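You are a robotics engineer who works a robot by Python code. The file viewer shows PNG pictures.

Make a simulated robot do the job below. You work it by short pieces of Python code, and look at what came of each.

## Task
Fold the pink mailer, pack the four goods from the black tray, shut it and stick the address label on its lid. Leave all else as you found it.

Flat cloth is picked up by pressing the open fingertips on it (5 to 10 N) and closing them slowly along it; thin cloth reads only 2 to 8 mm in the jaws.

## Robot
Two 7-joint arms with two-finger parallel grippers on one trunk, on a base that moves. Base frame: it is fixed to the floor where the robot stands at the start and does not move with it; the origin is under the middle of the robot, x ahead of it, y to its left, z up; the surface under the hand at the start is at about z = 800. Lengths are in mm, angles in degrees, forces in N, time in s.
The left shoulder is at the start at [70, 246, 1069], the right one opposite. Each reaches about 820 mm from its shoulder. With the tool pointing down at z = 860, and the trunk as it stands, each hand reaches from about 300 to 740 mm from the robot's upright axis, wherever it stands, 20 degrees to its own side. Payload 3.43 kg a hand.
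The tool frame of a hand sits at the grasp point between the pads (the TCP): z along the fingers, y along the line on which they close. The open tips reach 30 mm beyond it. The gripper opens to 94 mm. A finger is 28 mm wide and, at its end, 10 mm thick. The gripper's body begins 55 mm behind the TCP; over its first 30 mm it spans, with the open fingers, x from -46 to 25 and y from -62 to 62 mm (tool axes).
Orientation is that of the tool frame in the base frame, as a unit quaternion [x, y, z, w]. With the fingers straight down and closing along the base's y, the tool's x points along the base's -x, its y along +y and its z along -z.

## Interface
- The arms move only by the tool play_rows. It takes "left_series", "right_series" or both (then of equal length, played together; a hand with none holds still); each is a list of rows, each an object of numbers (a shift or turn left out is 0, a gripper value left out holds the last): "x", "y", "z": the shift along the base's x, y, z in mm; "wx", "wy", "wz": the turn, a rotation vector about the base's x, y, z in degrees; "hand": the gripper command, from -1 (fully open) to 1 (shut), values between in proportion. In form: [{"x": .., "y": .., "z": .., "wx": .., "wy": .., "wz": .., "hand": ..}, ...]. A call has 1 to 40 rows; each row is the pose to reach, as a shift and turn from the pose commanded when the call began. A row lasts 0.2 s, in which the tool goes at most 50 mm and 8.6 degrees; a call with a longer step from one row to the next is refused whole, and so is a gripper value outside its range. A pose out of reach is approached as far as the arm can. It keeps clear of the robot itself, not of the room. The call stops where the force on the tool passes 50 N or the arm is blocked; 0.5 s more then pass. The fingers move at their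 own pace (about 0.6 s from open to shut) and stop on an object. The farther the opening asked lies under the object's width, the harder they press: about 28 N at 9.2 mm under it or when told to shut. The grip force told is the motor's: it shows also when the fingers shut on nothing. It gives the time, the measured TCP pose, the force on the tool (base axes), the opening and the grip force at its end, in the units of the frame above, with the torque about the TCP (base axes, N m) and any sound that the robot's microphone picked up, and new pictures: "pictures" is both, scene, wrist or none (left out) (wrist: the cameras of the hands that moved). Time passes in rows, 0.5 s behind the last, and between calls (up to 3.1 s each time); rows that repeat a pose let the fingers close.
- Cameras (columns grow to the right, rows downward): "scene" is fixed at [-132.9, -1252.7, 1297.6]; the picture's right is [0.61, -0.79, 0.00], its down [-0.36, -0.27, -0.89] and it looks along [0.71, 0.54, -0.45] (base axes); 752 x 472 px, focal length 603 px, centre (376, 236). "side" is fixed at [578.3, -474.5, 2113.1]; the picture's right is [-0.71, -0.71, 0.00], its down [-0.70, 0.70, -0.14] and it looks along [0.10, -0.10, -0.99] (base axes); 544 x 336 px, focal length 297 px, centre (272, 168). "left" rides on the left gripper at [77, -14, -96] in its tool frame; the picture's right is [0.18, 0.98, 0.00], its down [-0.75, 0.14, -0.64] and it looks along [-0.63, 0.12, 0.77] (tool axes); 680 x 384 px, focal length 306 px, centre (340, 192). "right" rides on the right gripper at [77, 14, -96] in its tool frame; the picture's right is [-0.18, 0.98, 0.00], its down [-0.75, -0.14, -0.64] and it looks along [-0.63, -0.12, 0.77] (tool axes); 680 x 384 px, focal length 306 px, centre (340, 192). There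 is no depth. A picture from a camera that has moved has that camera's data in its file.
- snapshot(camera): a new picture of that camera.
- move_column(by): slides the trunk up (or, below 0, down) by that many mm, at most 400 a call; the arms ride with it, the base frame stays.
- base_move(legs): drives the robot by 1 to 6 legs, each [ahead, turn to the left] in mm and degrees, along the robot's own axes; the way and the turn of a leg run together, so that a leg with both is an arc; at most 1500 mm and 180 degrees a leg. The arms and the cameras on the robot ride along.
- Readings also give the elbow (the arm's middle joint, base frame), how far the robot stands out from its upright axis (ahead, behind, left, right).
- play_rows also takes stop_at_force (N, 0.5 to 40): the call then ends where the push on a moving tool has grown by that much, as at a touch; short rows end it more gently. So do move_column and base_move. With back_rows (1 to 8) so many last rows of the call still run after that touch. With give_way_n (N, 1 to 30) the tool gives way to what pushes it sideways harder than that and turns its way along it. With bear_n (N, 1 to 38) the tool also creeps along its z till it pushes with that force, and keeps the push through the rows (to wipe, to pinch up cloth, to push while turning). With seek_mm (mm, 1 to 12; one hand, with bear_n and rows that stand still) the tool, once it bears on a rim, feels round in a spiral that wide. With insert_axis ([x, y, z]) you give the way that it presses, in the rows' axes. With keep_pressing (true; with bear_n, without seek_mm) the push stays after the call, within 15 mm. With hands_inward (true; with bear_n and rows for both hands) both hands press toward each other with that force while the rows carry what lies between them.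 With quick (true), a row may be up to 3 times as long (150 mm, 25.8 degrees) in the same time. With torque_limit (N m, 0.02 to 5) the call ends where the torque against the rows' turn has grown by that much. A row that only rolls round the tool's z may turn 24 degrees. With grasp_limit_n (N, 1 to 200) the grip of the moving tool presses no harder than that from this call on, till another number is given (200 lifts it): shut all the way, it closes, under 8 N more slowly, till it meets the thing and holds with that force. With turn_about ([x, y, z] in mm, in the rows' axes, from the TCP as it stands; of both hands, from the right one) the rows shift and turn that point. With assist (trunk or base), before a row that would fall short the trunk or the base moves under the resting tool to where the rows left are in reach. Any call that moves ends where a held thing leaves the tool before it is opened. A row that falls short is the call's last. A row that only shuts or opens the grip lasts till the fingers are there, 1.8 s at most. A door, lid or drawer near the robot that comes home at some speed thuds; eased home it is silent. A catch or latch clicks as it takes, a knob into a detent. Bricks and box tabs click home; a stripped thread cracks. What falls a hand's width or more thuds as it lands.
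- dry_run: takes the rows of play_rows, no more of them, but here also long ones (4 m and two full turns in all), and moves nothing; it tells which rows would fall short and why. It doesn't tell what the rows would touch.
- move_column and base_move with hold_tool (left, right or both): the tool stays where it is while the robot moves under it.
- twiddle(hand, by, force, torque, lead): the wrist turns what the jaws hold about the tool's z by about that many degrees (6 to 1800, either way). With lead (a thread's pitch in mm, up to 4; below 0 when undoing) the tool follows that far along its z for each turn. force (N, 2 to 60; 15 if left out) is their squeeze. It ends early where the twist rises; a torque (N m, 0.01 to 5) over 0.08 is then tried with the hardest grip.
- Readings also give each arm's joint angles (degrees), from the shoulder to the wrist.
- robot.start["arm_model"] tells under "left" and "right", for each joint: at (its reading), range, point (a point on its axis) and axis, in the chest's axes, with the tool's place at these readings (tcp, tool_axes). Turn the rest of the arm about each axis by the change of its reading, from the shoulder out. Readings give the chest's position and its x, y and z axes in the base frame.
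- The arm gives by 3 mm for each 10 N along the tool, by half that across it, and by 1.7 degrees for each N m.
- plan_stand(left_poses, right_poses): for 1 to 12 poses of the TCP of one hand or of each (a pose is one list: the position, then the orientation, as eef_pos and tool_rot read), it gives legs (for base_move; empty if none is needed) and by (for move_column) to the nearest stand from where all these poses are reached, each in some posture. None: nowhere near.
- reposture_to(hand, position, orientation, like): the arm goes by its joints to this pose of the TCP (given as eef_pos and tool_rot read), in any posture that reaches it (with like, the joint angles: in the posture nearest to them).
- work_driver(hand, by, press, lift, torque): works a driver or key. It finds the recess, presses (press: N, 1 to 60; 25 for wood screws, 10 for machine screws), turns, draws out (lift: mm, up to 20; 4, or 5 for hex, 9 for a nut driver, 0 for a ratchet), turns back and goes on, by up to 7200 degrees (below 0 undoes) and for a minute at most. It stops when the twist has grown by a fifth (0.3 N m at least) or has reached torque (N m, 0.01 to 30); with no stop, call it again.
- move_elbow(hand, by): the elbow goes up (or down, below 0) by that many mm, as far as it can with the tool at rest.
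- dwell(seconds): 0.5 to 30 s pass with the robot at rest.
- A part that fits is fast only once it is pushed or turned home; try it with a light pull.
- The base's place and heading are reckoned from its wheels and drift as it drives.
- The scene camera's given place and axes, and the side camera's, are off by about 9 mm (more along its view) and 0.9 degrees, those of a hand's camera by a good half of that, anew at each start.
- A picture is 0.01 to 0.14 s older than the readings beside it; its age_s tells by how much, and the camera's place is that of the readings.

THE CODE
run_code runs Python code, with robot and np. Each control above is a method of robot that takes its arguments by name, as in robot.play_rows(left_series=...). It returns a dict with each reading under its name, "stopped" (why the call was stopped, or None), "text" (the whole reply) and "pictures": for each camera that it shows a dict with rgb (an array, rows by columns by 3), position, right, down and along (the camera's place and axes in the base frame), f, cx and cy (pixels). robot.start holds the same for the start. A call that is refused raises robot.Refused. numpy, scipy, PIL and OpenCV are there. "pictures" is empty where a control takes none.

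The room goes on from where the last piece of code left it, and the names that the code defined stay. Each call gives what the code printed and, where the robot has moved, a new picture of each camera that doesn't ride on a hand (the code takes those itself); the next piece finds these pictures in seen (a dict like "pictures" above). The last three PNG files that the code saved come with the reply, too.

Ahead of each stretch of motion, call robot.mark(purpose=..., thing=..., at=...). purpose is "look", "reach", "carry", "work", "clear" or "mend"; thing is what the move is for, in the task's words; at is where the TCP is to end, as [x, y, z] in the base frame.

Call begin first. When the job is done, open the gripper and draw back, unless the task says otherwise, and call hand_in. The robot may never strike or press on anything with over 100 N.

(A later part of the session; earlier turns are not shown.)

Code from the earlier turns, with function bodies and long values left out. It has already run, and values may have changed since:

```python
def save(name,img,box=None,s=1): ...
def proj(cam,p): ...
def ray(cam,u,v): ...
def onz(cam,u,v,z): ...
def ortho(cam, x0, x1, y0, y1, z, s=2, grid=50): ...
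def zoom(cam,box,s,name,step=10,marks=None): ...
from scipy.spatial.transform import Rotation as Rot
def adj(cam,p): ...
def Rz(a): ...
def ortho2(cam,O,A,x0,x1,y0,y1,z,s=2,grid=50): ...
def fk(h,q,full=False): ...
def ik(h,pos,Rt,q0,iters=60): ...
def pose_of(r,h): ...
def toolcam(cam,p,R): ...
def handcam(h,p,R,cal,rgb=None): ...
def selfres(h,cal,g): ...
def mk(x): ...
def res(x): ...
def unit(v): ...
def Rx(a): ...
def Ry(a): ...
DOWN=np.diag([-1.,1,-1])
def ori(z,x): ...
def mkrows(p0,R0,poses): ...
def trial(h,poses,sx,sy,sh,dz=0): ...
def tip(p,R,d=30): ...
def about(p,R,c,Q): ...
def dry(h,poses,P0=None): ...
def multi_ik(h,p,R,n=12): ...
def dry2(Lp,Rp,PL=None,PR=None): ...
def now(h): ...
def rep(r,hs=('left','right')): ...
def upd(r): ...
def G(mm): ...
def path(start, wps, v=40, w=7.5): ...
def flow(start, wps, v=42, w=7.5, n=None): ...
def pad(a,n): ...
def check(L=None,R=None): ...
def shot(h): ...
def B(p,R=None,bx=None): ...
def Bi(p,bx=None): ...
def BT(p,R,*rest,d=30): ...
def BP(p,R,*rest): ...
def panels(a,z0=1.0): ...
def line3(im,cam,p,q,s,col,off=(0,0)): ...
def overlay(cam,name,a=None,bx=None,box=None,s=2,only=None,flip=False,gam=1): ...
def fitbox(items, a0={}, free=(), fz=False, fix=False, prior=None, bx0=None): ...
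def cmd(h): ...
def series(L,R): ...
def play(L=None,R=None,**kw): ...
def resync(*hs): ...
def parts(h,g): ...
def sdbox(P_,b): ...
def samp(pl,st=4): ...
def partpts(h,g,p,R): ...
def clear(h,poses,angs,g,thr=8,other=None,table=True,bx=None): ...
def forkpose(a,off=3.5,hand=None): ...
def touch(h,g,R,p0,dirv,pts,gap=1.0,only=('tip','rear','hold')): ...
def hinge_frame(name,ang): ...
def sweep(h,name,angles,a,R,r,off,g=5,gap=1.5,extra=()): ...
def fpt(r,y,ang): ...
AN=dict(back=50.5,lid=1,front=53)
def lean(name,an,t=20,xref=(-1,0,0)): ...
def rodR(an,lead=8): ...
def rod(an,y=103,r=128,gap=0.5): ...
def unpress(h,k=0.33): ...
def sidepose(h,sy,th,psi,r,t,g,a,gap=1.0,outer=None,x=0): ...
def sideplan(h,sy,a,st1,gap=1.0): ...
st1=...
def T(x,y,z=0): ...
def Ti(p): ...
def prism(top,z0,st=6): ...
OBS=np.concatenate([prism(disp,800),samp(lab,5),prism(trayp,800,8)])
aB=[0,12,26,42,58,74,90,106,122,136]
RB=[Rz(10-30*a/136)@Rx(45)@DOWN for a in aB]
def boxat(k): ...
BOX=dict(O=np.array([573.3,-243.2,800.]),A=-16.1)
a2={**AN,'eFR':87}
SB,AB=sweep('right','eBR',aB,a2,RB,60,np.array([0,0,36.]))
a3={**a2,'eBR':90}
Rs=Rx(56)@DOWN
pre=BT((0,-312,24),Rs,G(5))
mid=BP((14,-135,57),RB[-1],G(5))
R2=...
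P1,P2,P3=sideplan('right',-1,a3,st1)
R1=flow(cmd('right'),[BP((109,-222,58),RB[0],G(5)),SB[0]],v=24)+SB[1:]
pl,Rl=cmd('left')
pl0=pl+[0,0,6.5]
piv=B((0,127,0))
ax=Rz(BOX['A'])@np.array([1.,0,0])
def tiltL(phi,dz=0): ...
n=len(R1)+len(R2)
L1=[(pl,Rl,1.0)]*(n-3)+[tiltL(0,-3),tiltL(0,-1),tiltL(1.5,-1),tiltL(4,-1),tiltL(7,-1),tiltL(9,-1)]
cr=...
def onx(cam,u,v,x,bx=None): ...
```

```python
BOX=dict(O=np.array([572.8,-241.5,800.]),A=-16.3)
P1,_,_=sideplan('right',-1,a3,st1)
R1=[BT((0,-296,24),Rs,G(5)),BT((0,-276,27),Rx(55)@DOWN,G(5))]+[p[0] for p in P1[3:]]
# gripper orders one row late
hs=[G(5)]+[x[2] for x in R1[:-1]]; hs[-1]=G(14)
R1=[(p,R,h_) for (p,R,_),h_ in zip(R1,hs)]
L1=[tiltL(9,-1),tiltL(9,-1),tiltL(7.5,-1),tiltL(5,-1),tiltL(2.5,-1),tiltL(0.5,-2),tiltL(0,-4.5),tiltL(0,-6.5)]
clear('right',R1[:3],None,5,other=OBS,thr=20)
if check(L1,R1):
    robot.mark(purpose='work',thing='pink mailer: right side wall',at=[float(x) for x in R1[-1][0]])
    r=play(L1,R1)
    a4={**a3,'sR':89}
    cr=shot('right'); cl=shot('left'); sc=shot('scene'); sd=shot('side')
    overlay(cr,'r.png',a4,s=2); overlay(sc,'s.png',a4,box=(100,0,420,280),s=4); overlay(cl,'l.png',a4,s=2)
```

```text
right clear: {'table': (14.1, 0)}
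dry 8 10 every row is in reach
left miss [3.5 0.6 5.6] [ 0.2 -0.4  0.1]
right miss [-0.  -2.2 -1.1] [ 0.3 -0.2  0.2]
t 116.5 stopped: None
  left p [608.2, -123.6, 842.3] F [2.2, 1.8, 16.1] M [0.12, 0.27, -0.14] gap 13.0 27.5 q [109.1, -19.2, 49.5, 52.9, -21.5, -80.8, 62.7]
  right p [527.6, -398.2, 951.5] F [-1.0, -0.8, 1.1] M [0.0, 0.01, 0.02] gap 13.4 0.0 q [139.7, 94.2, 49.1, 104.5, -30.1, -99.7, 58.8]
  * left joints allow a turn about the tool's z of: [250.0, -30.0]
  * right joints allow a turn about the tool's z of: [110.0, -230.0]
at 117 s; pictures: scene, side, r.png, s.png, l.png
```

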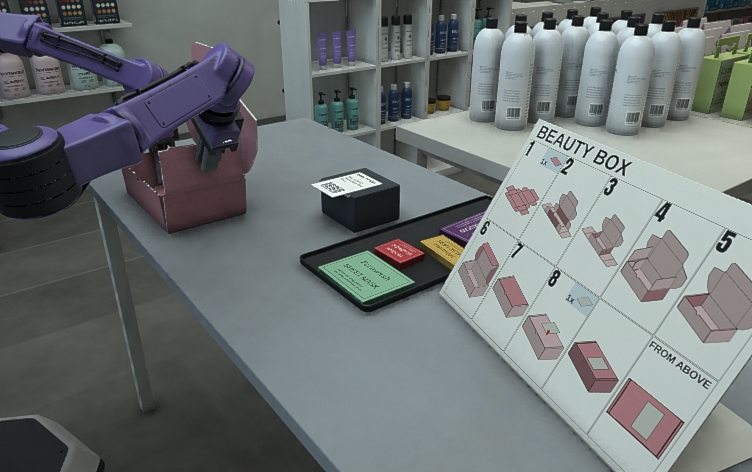

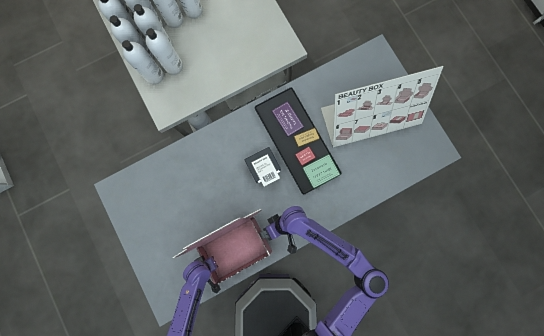

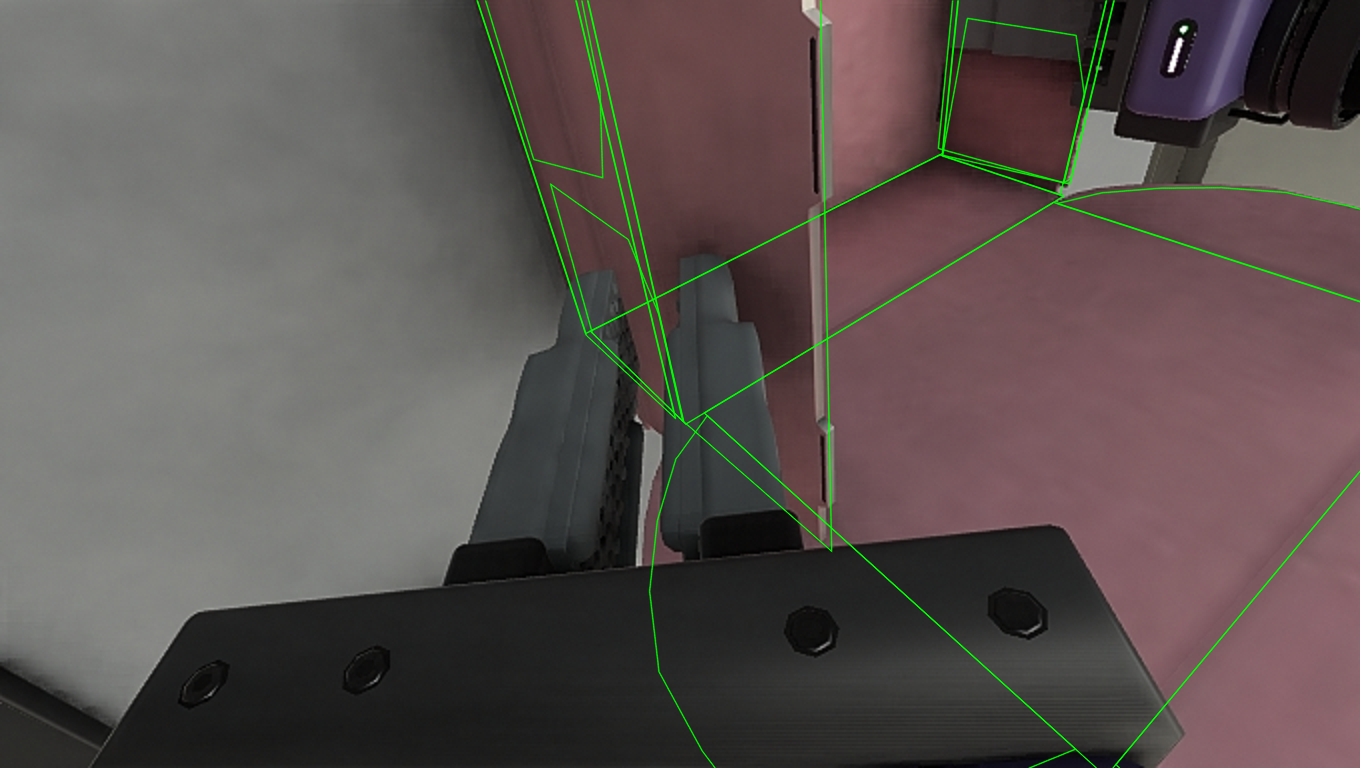

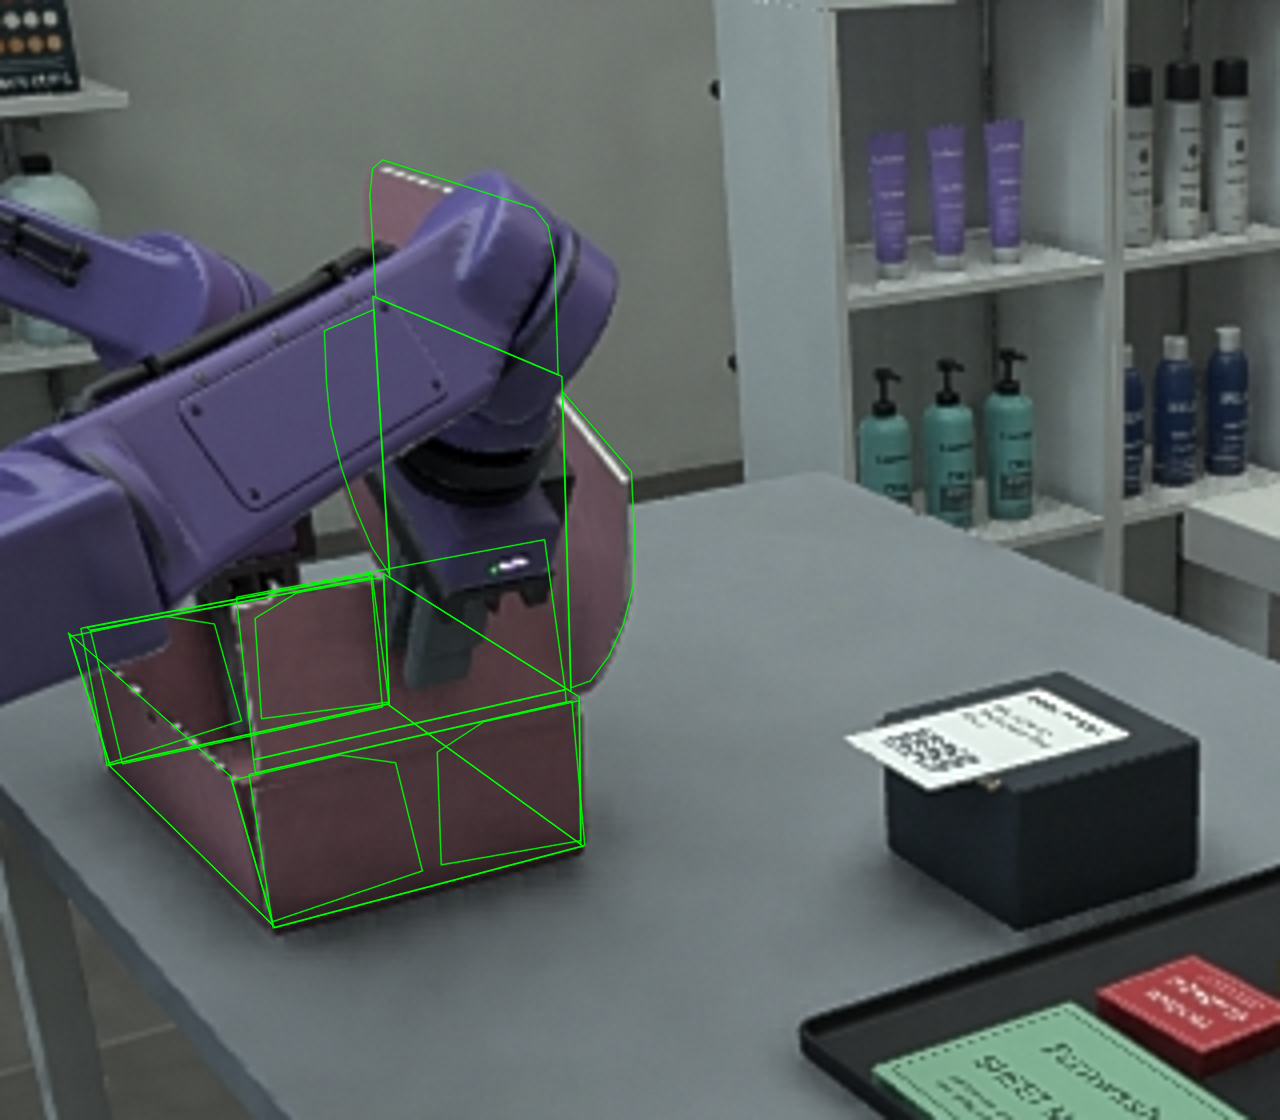

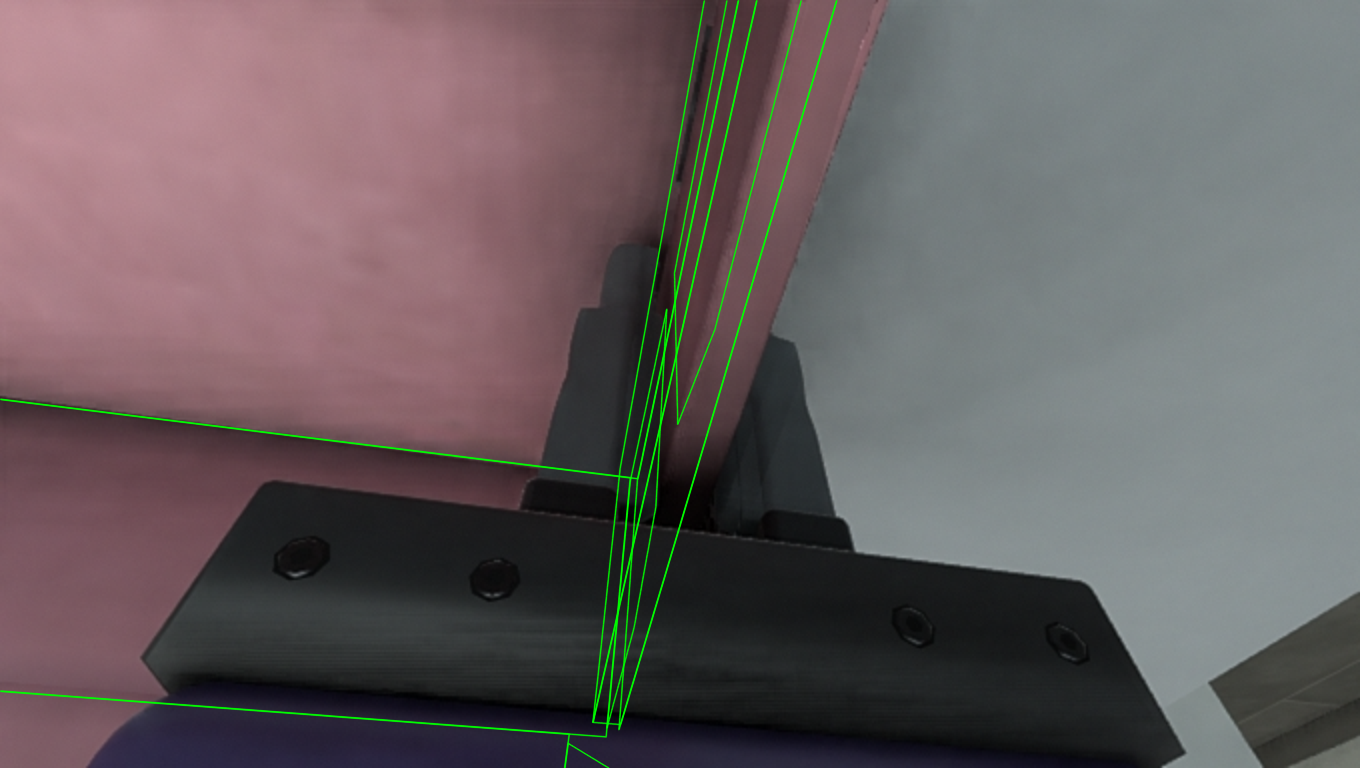

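```python
BOX=dict(O=np.array([571.8,-242.,800.]),A=-16.5)
h,sy='right',-1
P2=[sidepose(h,sy,*s_,a3,1.0) for s_ in [(90,10,50,33,30),(90,24,50,32,42),(90,38,50,31,54),(90,52,50,30,66),(90,66,50,28,74),(90,80,50,26,70)]]
P3=[sidepose(h,sy,*s_,60,a3,1.0,outer=2.5) for s_ in [(90,92,50,24),(90,103,50,21),(90,114,50,18),(90,124,51,14),(90,133,53,10),(90,141,55,7),(90,149,57,4),(90,156,58,2),(90,162,58,1),(90,168,57,0)]]
PP=P2+P3
for ps,aa,g in PP: print(aa['sR'],aa['iR'],g,np.round(Bi(ps[0]),1),np.round(Bi(ps[0]+30*ps[1][:,2]),1))
lp=partpts('left',13,*now('left'))
clear('right',[p[0] for p in PP],[p[1] for p in PP],[p[2] for p in PP],other=np.r_[OBS,lp],thr=12)
R1=[p[0] for p in PP]; R1=R1+[R1[-1]]
hs=[G(20)]+[x[2] for x in R1[:-1]]
R1=[(p,R,h_) for (p,R,_),h_ in zip(R1,hs)]
if check(None,R1):
    robot.mark(purpose='work',thing='pink mailer: right inner panel',at=[float(x) for x in R1[-1][0]])
    r=play(None,R1)
    a4={**a3,'sR':90,'iR':168}
    cr=shot('right'); cl=shot('left'); sc=shot('scene'); sd=shot('side')
    overlay(cr,'r.png',a4,s=2,gam=0.8); overlay(sc,'s.png',a4,box=(100,0,420,280),s=4); save('r0.png',(255*(cr['rgb']/255.)**0.7),s=2)
```

```text
90 10 30 [  -0.  -153.6  149.9] [   0.  -137.2  124.7]
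90 24 42 [   0.  -144.9  144.3] [   0.  -129.   118.9]
90 38 54 [   0.  -137.4  135.6] [   0.  -121.9  109.9]
90 52 66 [  -0. -132.  124.] [   0.  -117.    98.1]
90 66 74 [   0.  -127.8  112.9] [  -0.  -113.7   86.4]
90 80 70 [  -0.  -121.4  104.5] [  -0.  -108.2   77.5]
90 92 57.5 [   0.  -113.6   98.6] [   0.  -101.4   71.2]
90 103 56.0 [  -0.  -112.2   91.6] [  -0.  -101.4   63.6]
90 114 53.0 [  -0.  -111.7   84.9] [  -0.  -102.4   56.4]
90 124 49.5 [  -0.  -110.8   79.3] [  -0.  -103.6   50.2]
90 133 46.5 [  -0.  -110.3   73.6] [  -0.  -105.1   44.1]
90 141 42.5 [   0.  -110.3   68.2] [   0.  -106.7   38.4]
90 149 38.0 [  -0.  -111.2   62.8] [  -0.  -109.1   32.9]
90 156 33.5 [  -0.  -113.1   58.8] [   0.  -112.1   28.8]
90 162 29.0 [  -0.  -115.7   56.2] [  -0.  -115.1   26.2]
90 168 23.5 [  -0.  -118.2   55.1] [  -0.  -118.2   25.1]
right clear: {('tip+', 'iR'): (1.0, 0), ('tip-', 'eFR'): (0.7, 9), ('tip-', 'eBR'): (4.6, 6), ('tip-', 'sR'): (2.1, 9), ('tip-', 'pR'): (9.9, 6), ('rear-', 'sR'): (2.1, 13), ('rear-', 'pR'): (2.1, 15), ('rear-', 'eFR'): (0.7, 13), ('rear-', 'eBR'): (4.6, 13), ('rear-', 'iR'): (8.6, 15), ('rear+', 'iR'): (5.0, 15), ('rear+', 'pR'): (10.3, 15)}
dry 0 17 every row is in reach
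right miss [1.5 1.6 2.4] [ 0.8 -0.2  0.1]
t 120.4 stopped: None
  right p [539.7, -353.7, 857.5] F [3.1, 8.7, 4.3] M [0.48, 0.04, -0.02] gap 26.7 8.7 q [132.1, 70.3, 38.0, 111.4, -55.2, -88.2, 75.9]
  * right joints allow a turn about the tool's z of: [190.0, -250.0]
at 120 s; pictures: scene, side, r.png, s.png, r0.png
```

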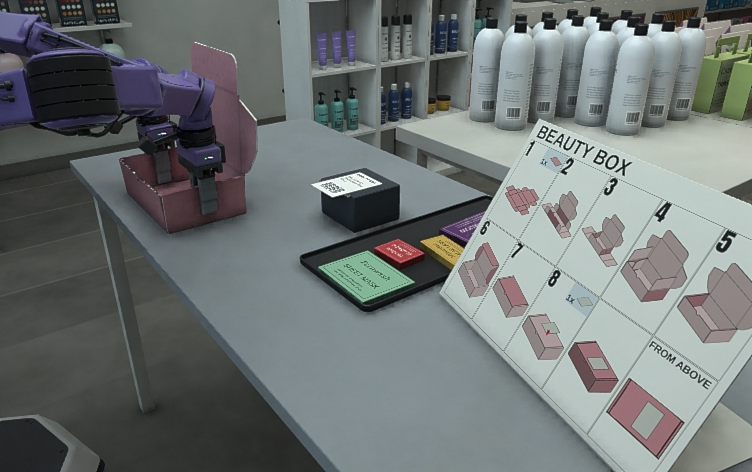

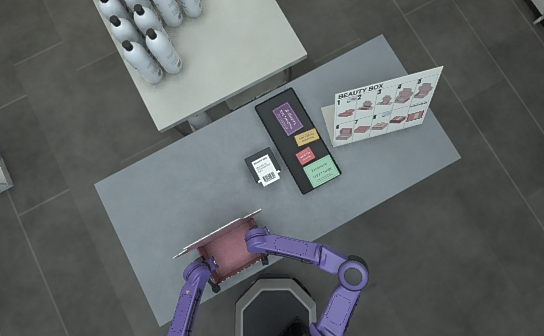

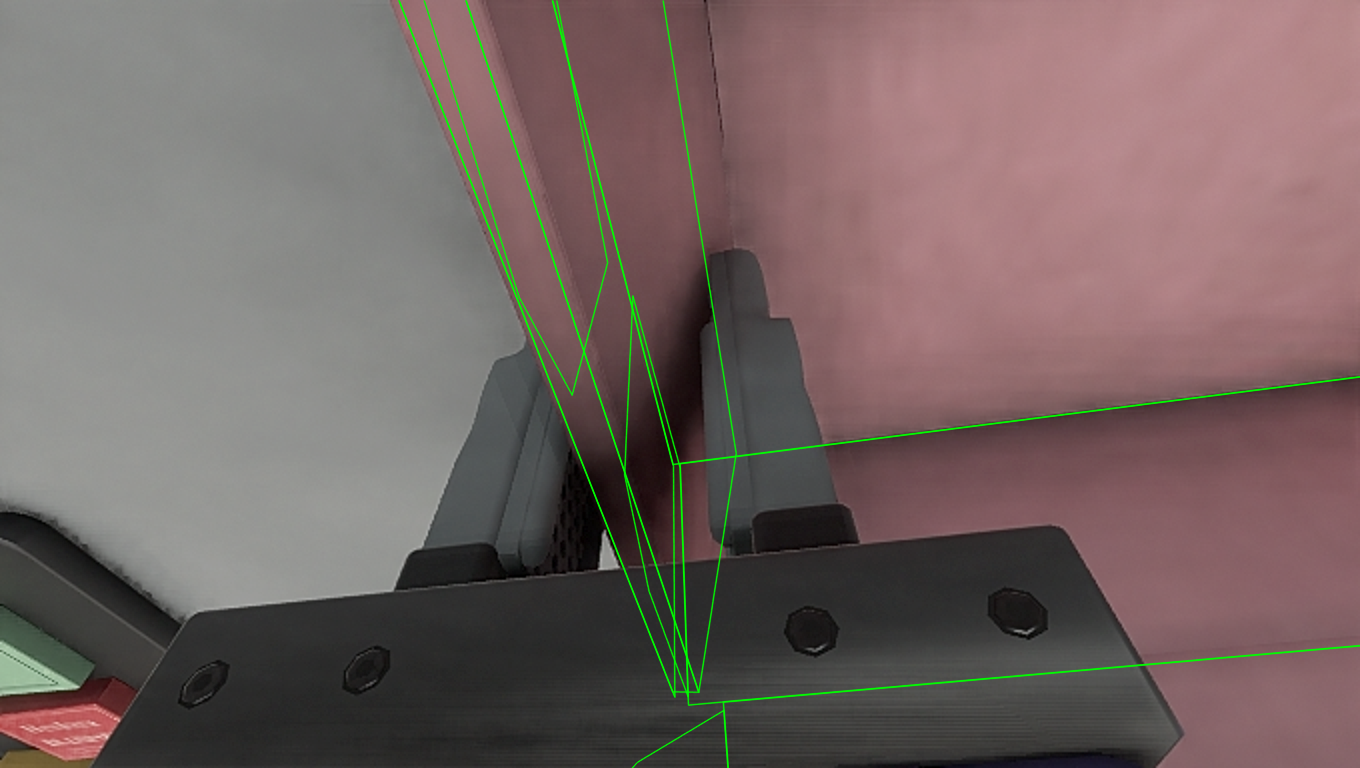

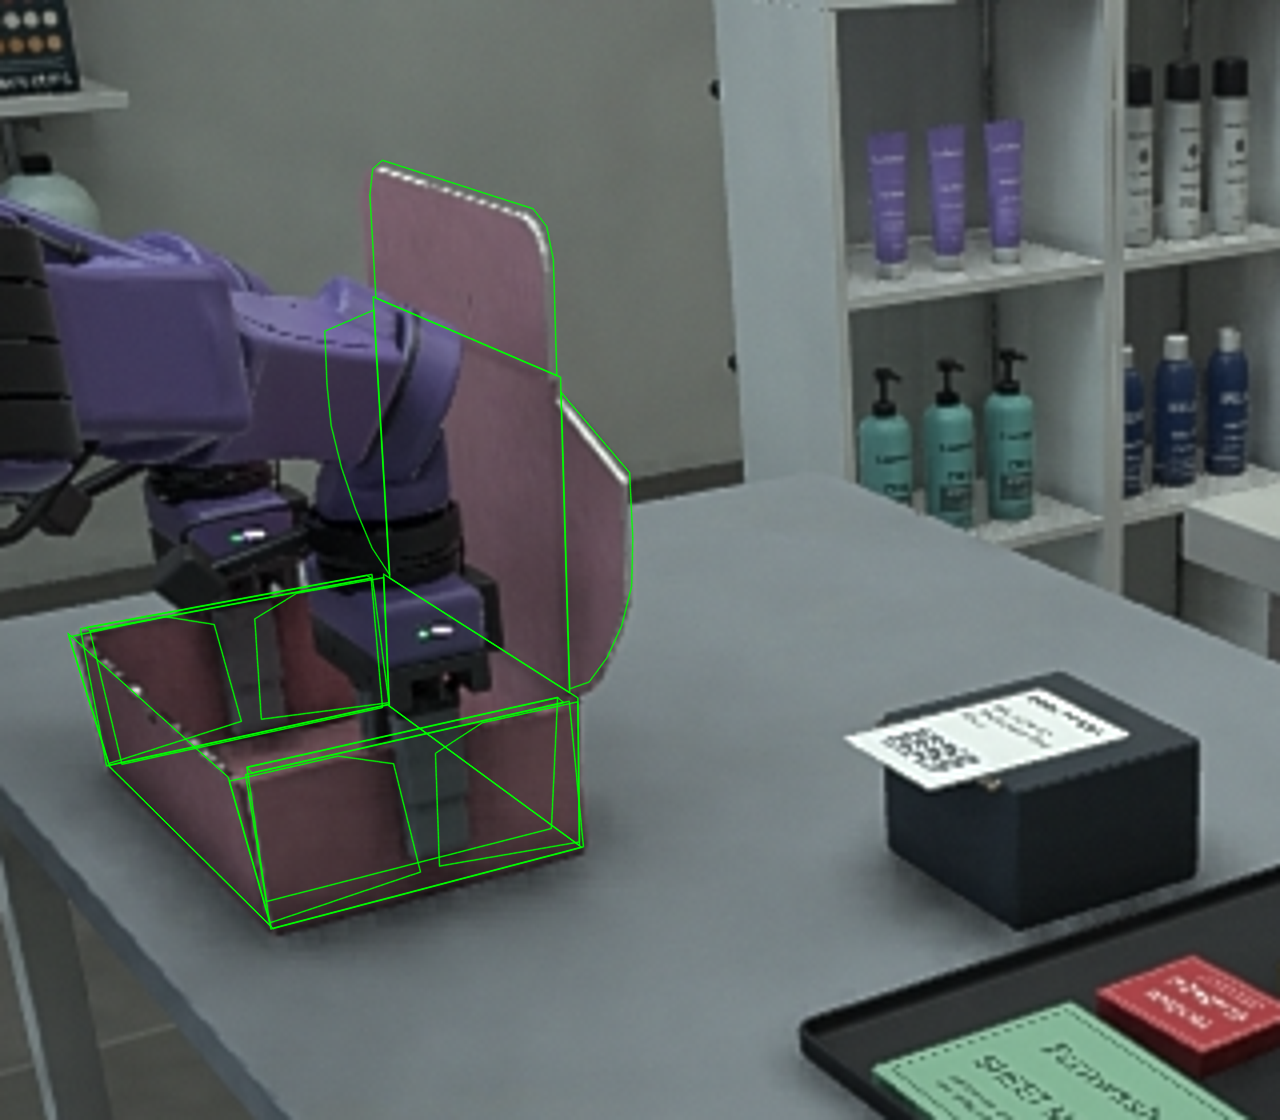

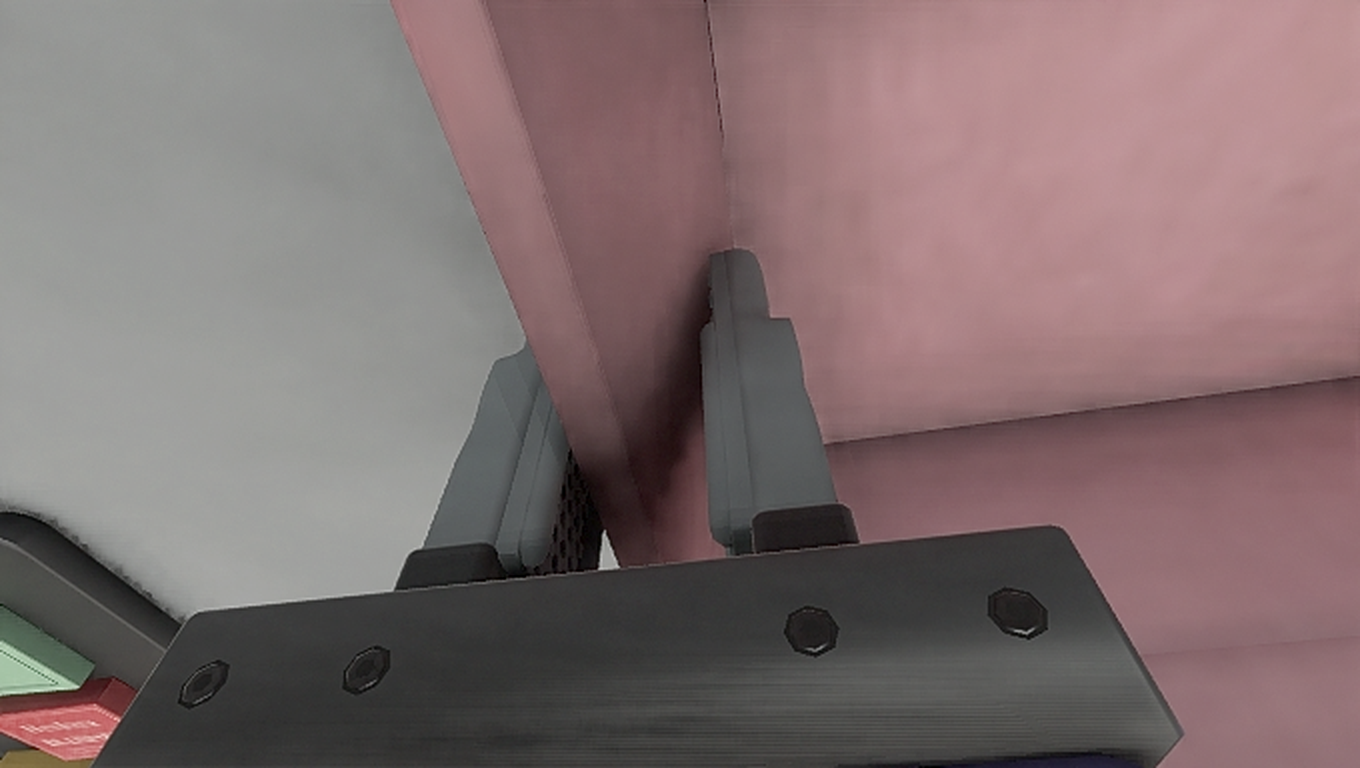

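```python
robot.mark(purpose='work',thing='pink mailer: right tabs into slots',at=[float(x) for x in B((0,-123.3,42))])
R1=[BP((0,-120,55.5),DOWN,G(16)),BP((0,-122,56),DOWN,G(8)),BP((0,-123.3,56),DOWN,1.0),BP((0,-123.3,56),DOWN,1.0)]
r=play(None,R1)
cr=shot('right'); save('r0.png',(255*(cr['rgb']/255.)**0.7),s=2)
print(Bi(now('right')[0]))
if r['right_finger_gap']<14.5:
    R1=[BP((0,-123.3,z),DOWN,1.0) for z in (56,54,50,46,43,41)]
    r=play(None,R1,grasp_limit_n=12)
    cr=shot('right'); save('r1.png',(255*(cr['rgb']/255.)**0.7),s=2)
    print(Bi(now('right')[0]))
```

```text
right miss [2.5 1.4 2.8] [ 1.5 -0.3 -0.1]
t 121.8 stopped: None
  right p [539.3, -358.8, 858.8] F [1.2, 7.1, 10.4] M [0.8, 0.01, -0.08] gap 15.4 24.9 q [132.8, 71.5, 37.8, 111.3, -54.9, -88.8, 75.1]
  * right joints allow a turn about the tool's z of: [190.0, -250.0]
[   2.  -121.2   58.8]
at 122 s; pictures: scene, side, r0.png
```

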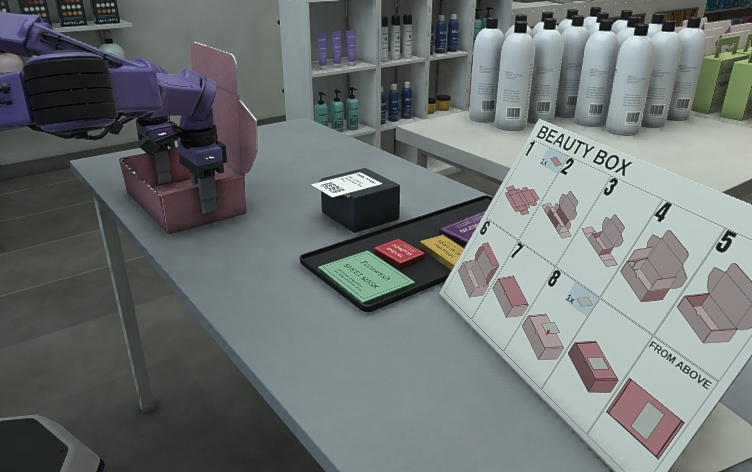

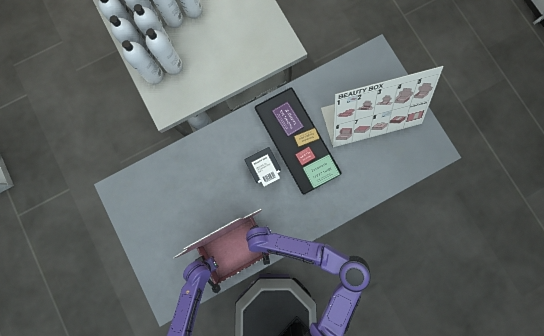

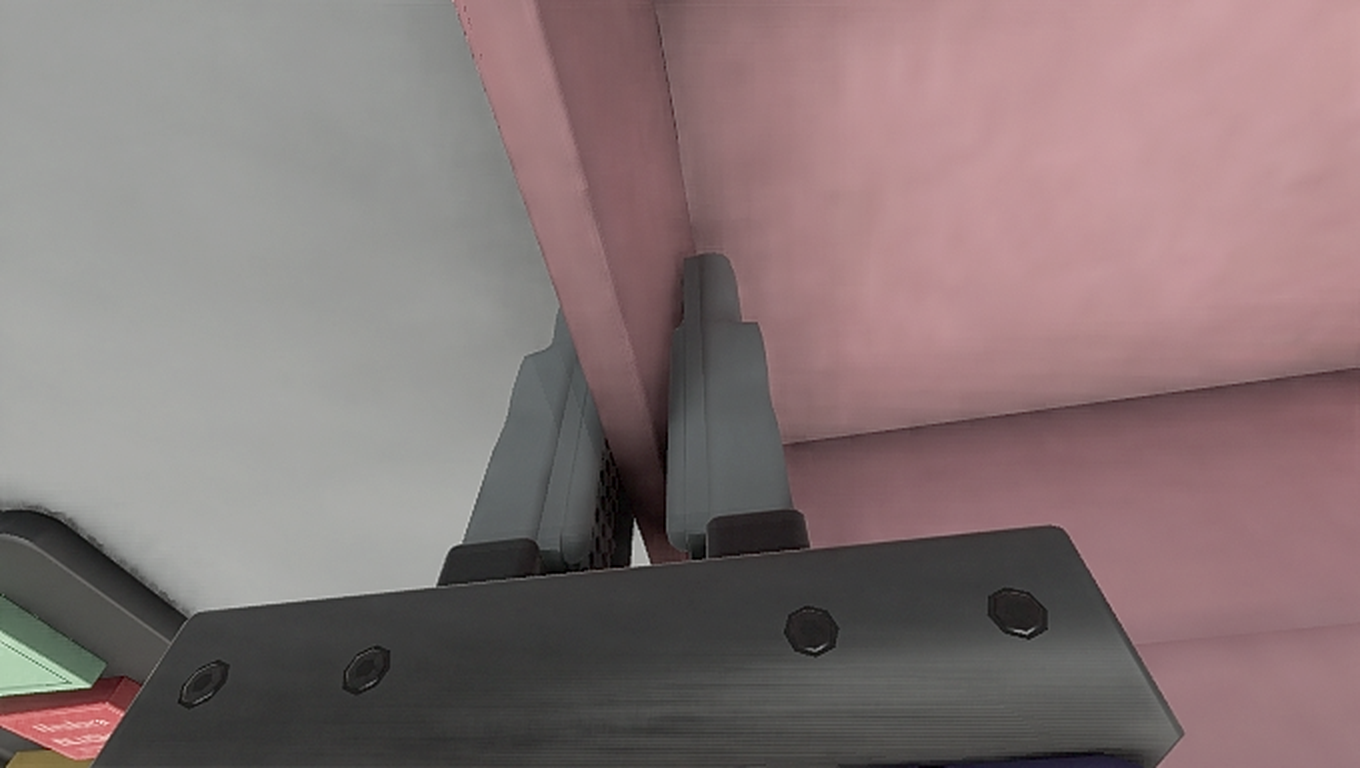

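```python
s=robot.snapshot(camera='right'); print(s['text'])
cr=shot('right')
overlay(cr,'r.png',{**a3,'sR':90,'iR':180},s=4,box=(220,0,420,290),gam=0.7)
save('r0.png',(255*(cr['rgb']/255.)**0.7),box=(220,0,420,290),s=4)
print(Bi(onz(cr,329,5,802.6)),Bi(onz(cr,345,110,802.6)))
```

```text
taken
[ -54.8 -110.3    2.6] [  -8.2 -111.2    2.6]
at 122 s; pictures: r.png, r0.png
```

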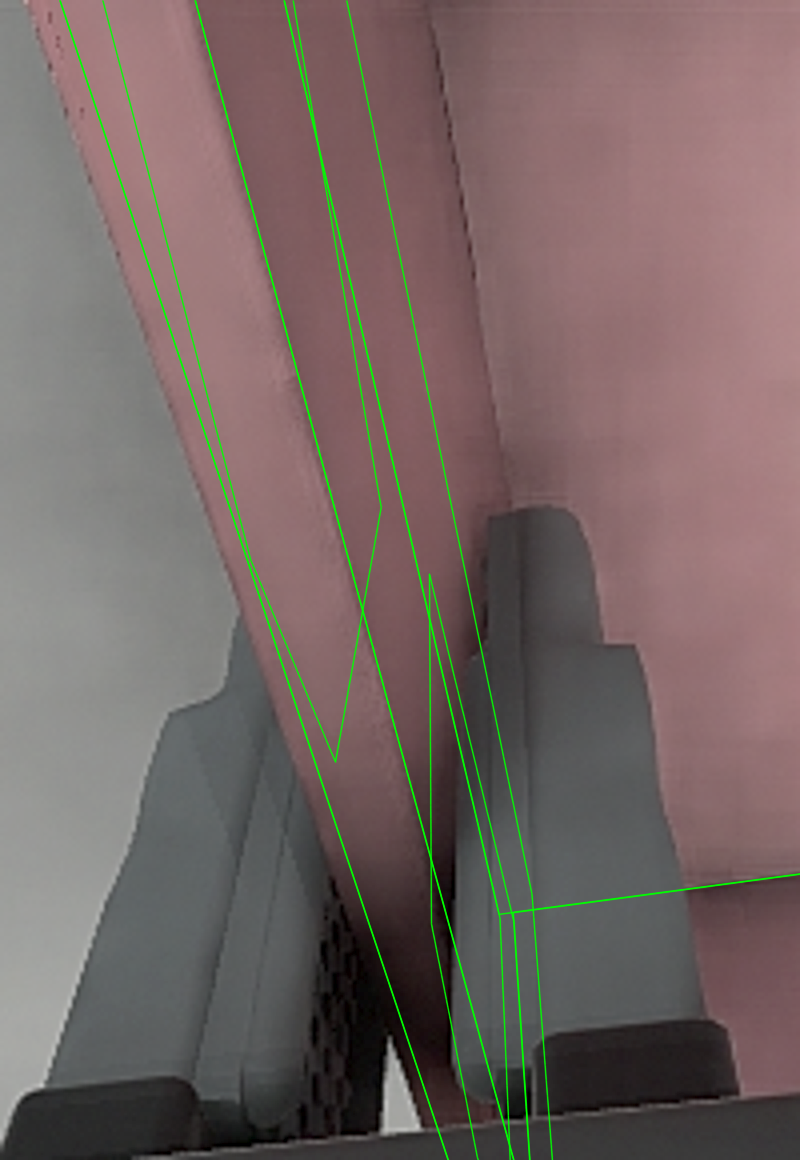

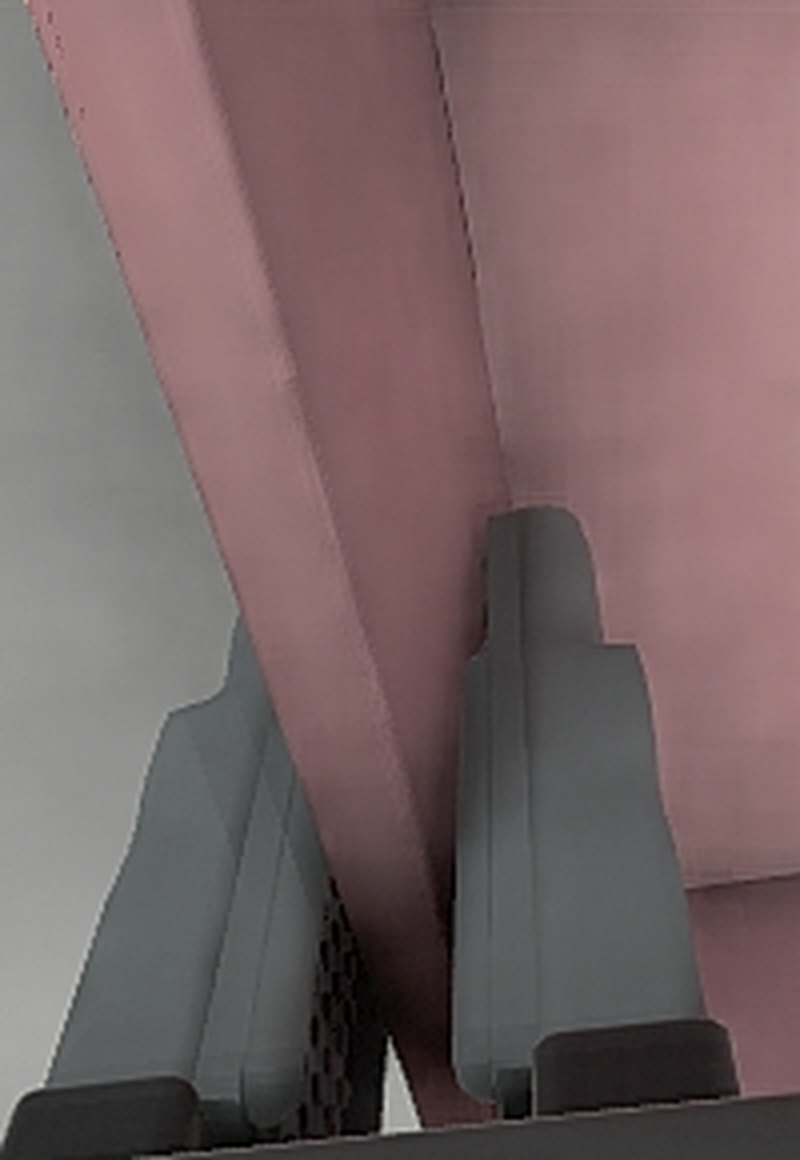

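```python
R1=[BP((0,-124,58),Rx(-0.8)@DOWN,1.0),BP((0,-124.8,60.5),Rx(-1.5)@DOWN,1.0),BP((0,-124.8,60.5),Rx(-1.5)@DOWN,1.0)]
r=play(None,R1); rep(r,('left',))
cr=shot('right'); save('r0.png',(255*(cr['rgb']/255.)**0.7),box=(220,0,420,290),s=4)
print(Bi(now('right')[0]))
```

```text
right miss [ 2.5  2.1 -0.7] [ 0.9 -0.2  0.1]
t 123.2 stopped: None
  right p [538.9, -359.6, 859.8] F [3.0, 9.2, 0.0] M [0.56, -0.17, -0.03] gap 14.8 22.6 q [133.5, 70.5, 37.2, 111.5, -54.9, -90.2, 76.6]
  * right joints allow a turn about the tool's z of: [190.0, -250.0]
t 123.2 stopped: None
  left p [606.4, -124.0, 842.3] F [-1.7, -3.4, 14.5] M [-0.08, -0.05, -0.09] gap 12.9 28.0 q [108.6, -19.3, 49.4, 53.0, -21.7, -79.9, 62.5]
  * right joints allow a turn about the tool's z of: [190.0, -250.0]
[   1.9 -122.1   59.8]
at 123 s; pictures: scene, side, r0.png
```

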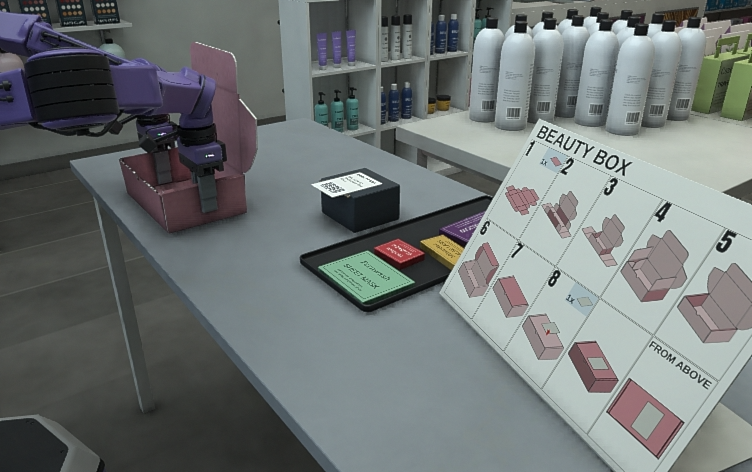

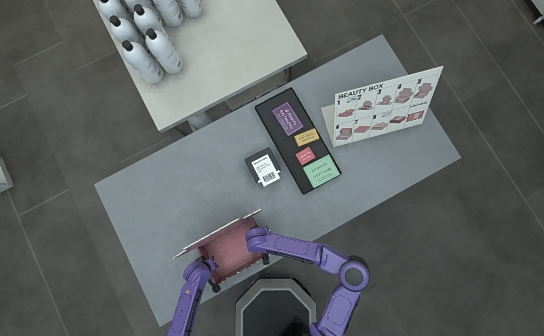

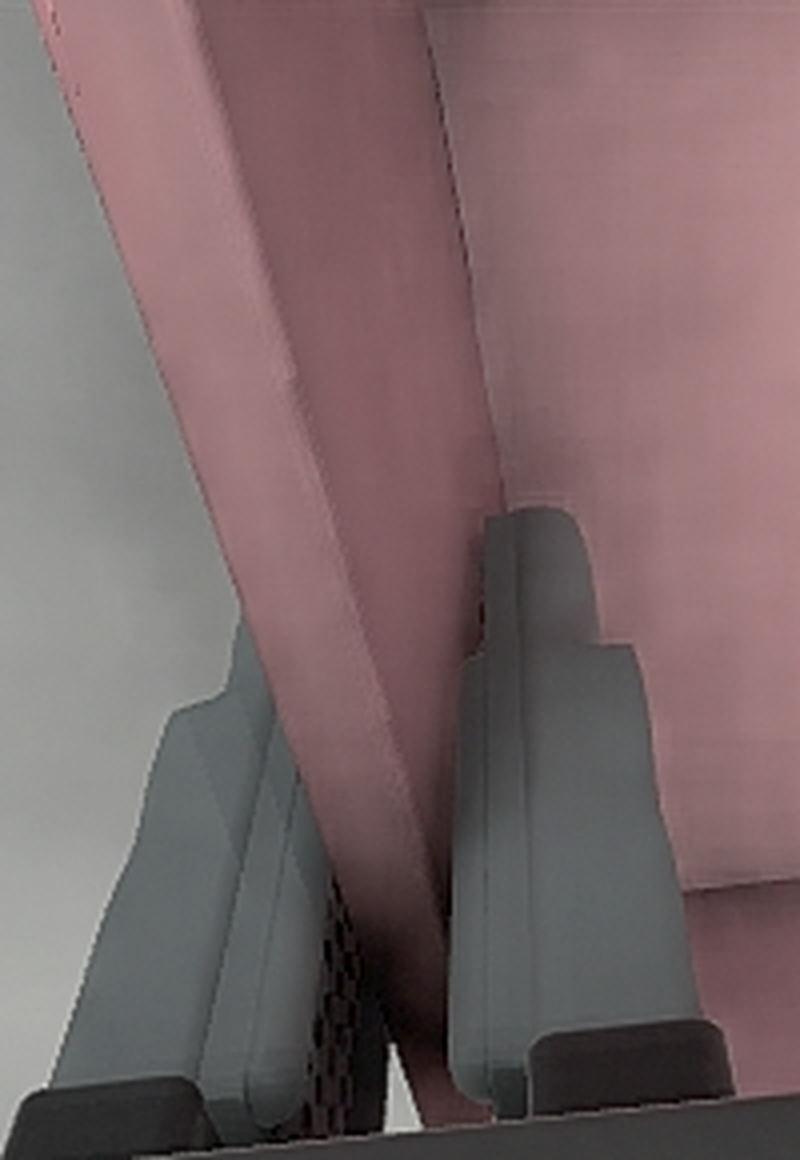

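```python
Rt=Rx(-3)@DOWN
R1=[BP((0,-123.5,59),Rx(-1)@DOWN,G(21)),BP((0,-122.3,52),Rx(-1)@DOWN,G(21)),BP((0,-122.3,45),Rx(-1.5)@DOWN,G(21)),BP((0,-123,43.5),Rx(-2)@DOWN,G(21)),BP((0,-124.3,43.5),Rt,1.0),BP((0,-124.8,43.5),Rt,1.0),BP((0,-124.8,43.5),Rt,1.0)]
r=play(None,R1); rep(r,('left',))
cr=shot('right'); save('r0.png',(255*(cr['rgb']/255.)**0.7),box=(220,0,420,290),s=4)
print(Bi(now('right')[0]))
```

```text
right miss [2.1 0.8 0.4] [ 1.  -0.5  0.2]
t 124.6 stopped: None
  right p [538.5, -360.9, 843.9] F [3.1, 8.4, 3.2] M [0.82, -0.07, -0.14] gap 13.7 27.8 q [131.5, 68.9, 36.3, 111.1, -57.2, -87.5, 76.4]
  * right joints allow a turn about the tool's z of: [190.0, -250.0]
t 124.6 stopped: None
  left p [606.6, -124.6, 840.8] F [-0.7, -3.6, 11.1] M [0.04, -0.29, -0.11] gap 13.0 28.1 q [108.5, -19.5, 49.3, 52.7, -21.7, -80.3, 62.6]
  * right joints allow a turn about the tool's z of: [190.0, -250.0]
[   1.8 -123.5   43.9]
at 125 s; pictures: scene, side, r0.png
```

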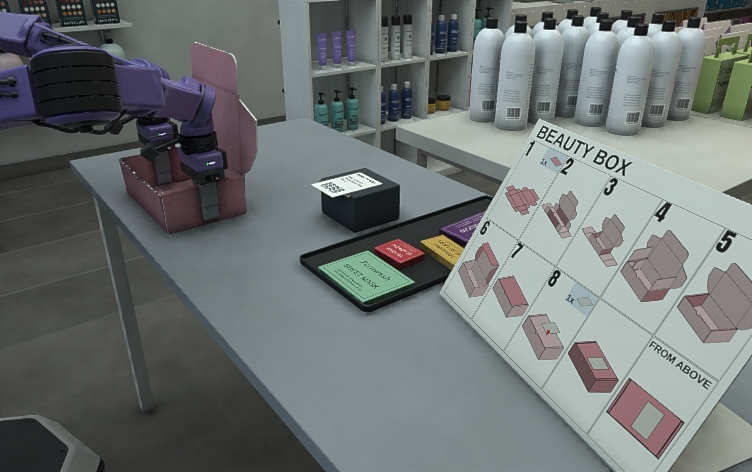

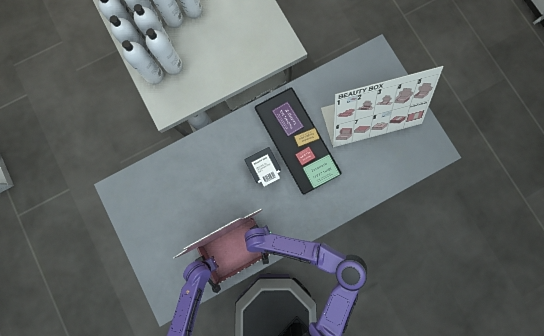

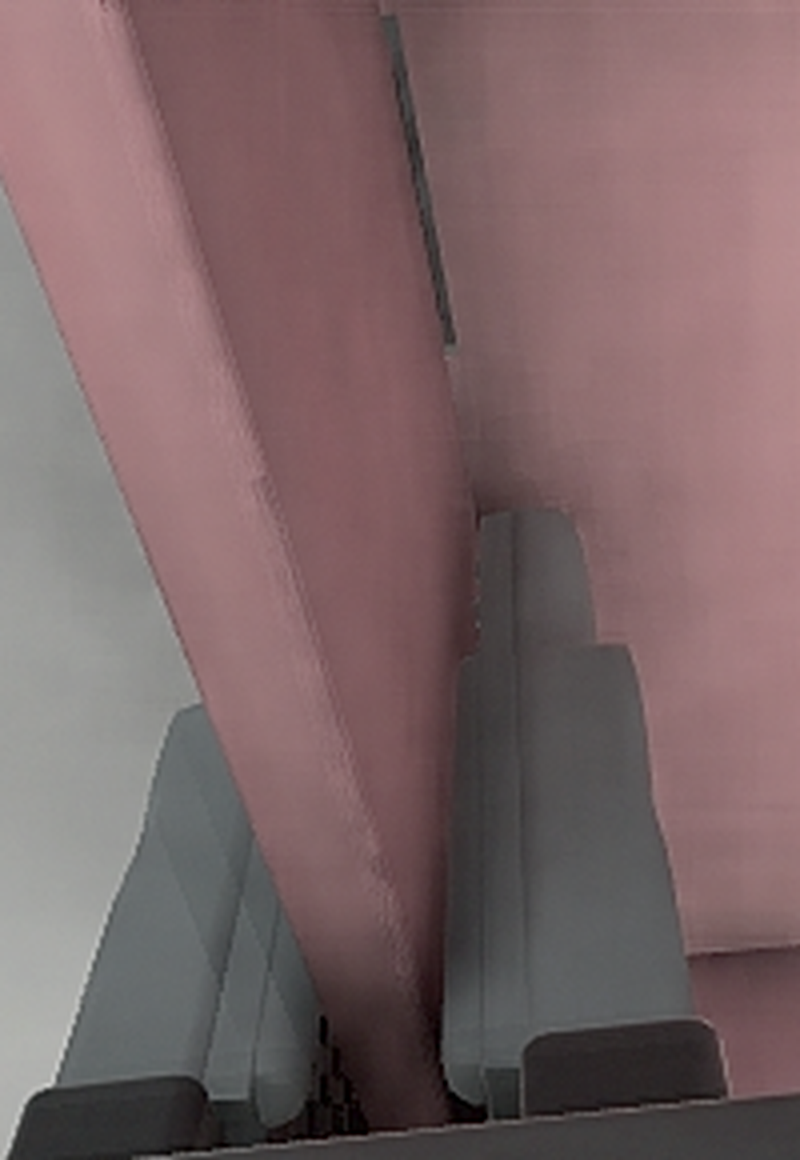

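```python
R1=[BP((0,-124.6,z),Rx(-2.5)@DOWN,1.0) for z in (42,39,36,34.5)]
r=play(None,R1,grasp_limit_n=14)
cr=shot('right'); save('r0.png',(255*(cr['rgb']/255.)**0.7),box=(220,0,420,290),s=4)
print(Bi(now('right')[0]))
R1=[BP((0,-123.5,38),Rx(-1)@DOWN,G(20)),BP((0,-122,42),DOWN,G(30)),BP((0,-121,46),DOWN,G(30))]
r=play(None,R1)
cr=shot('right'); save('r1.png',(255*(cr['rgb']/255.)**0.7),s=2)
```

```text
right miss [2.9 1.8 7.7] [ 0.8 -0.4  0.2]
t 125.7 stopped: None
  right p [539.3, -359.7, 842.2] F [-0.1, 6.5, 16.9] M [0.41, -0.13, -0.03] gap 14.2 13.8 q [131.1, 68.8, 36.3, 110.8, -57.5, -86.7, 76.0]
  * right joints allow a turn about the tool's z of: [190.0, -250.0]
  * heard: click, click
[   2.3 -122.1   42.2]
right miss [ 2.1 -1.3  0.5] [-0.2 -0.1  0.1]
t 126.9 stopped: None
  right p [539.5, -359.3, 846.5] F [-0.6, 0.1, 0.2] M [-0.02, -0.04, -0.02] gap 30.2 0.1 q [132.0, 69.7, 36.3, 111.2, -56.7, -86.7, 75.4]
  * right joints allow a turn about the tool's z of: [190.0, -250.0]
  * heard: click, click
at 127 s; pictures: scene, side, r0.png, r1.png
```

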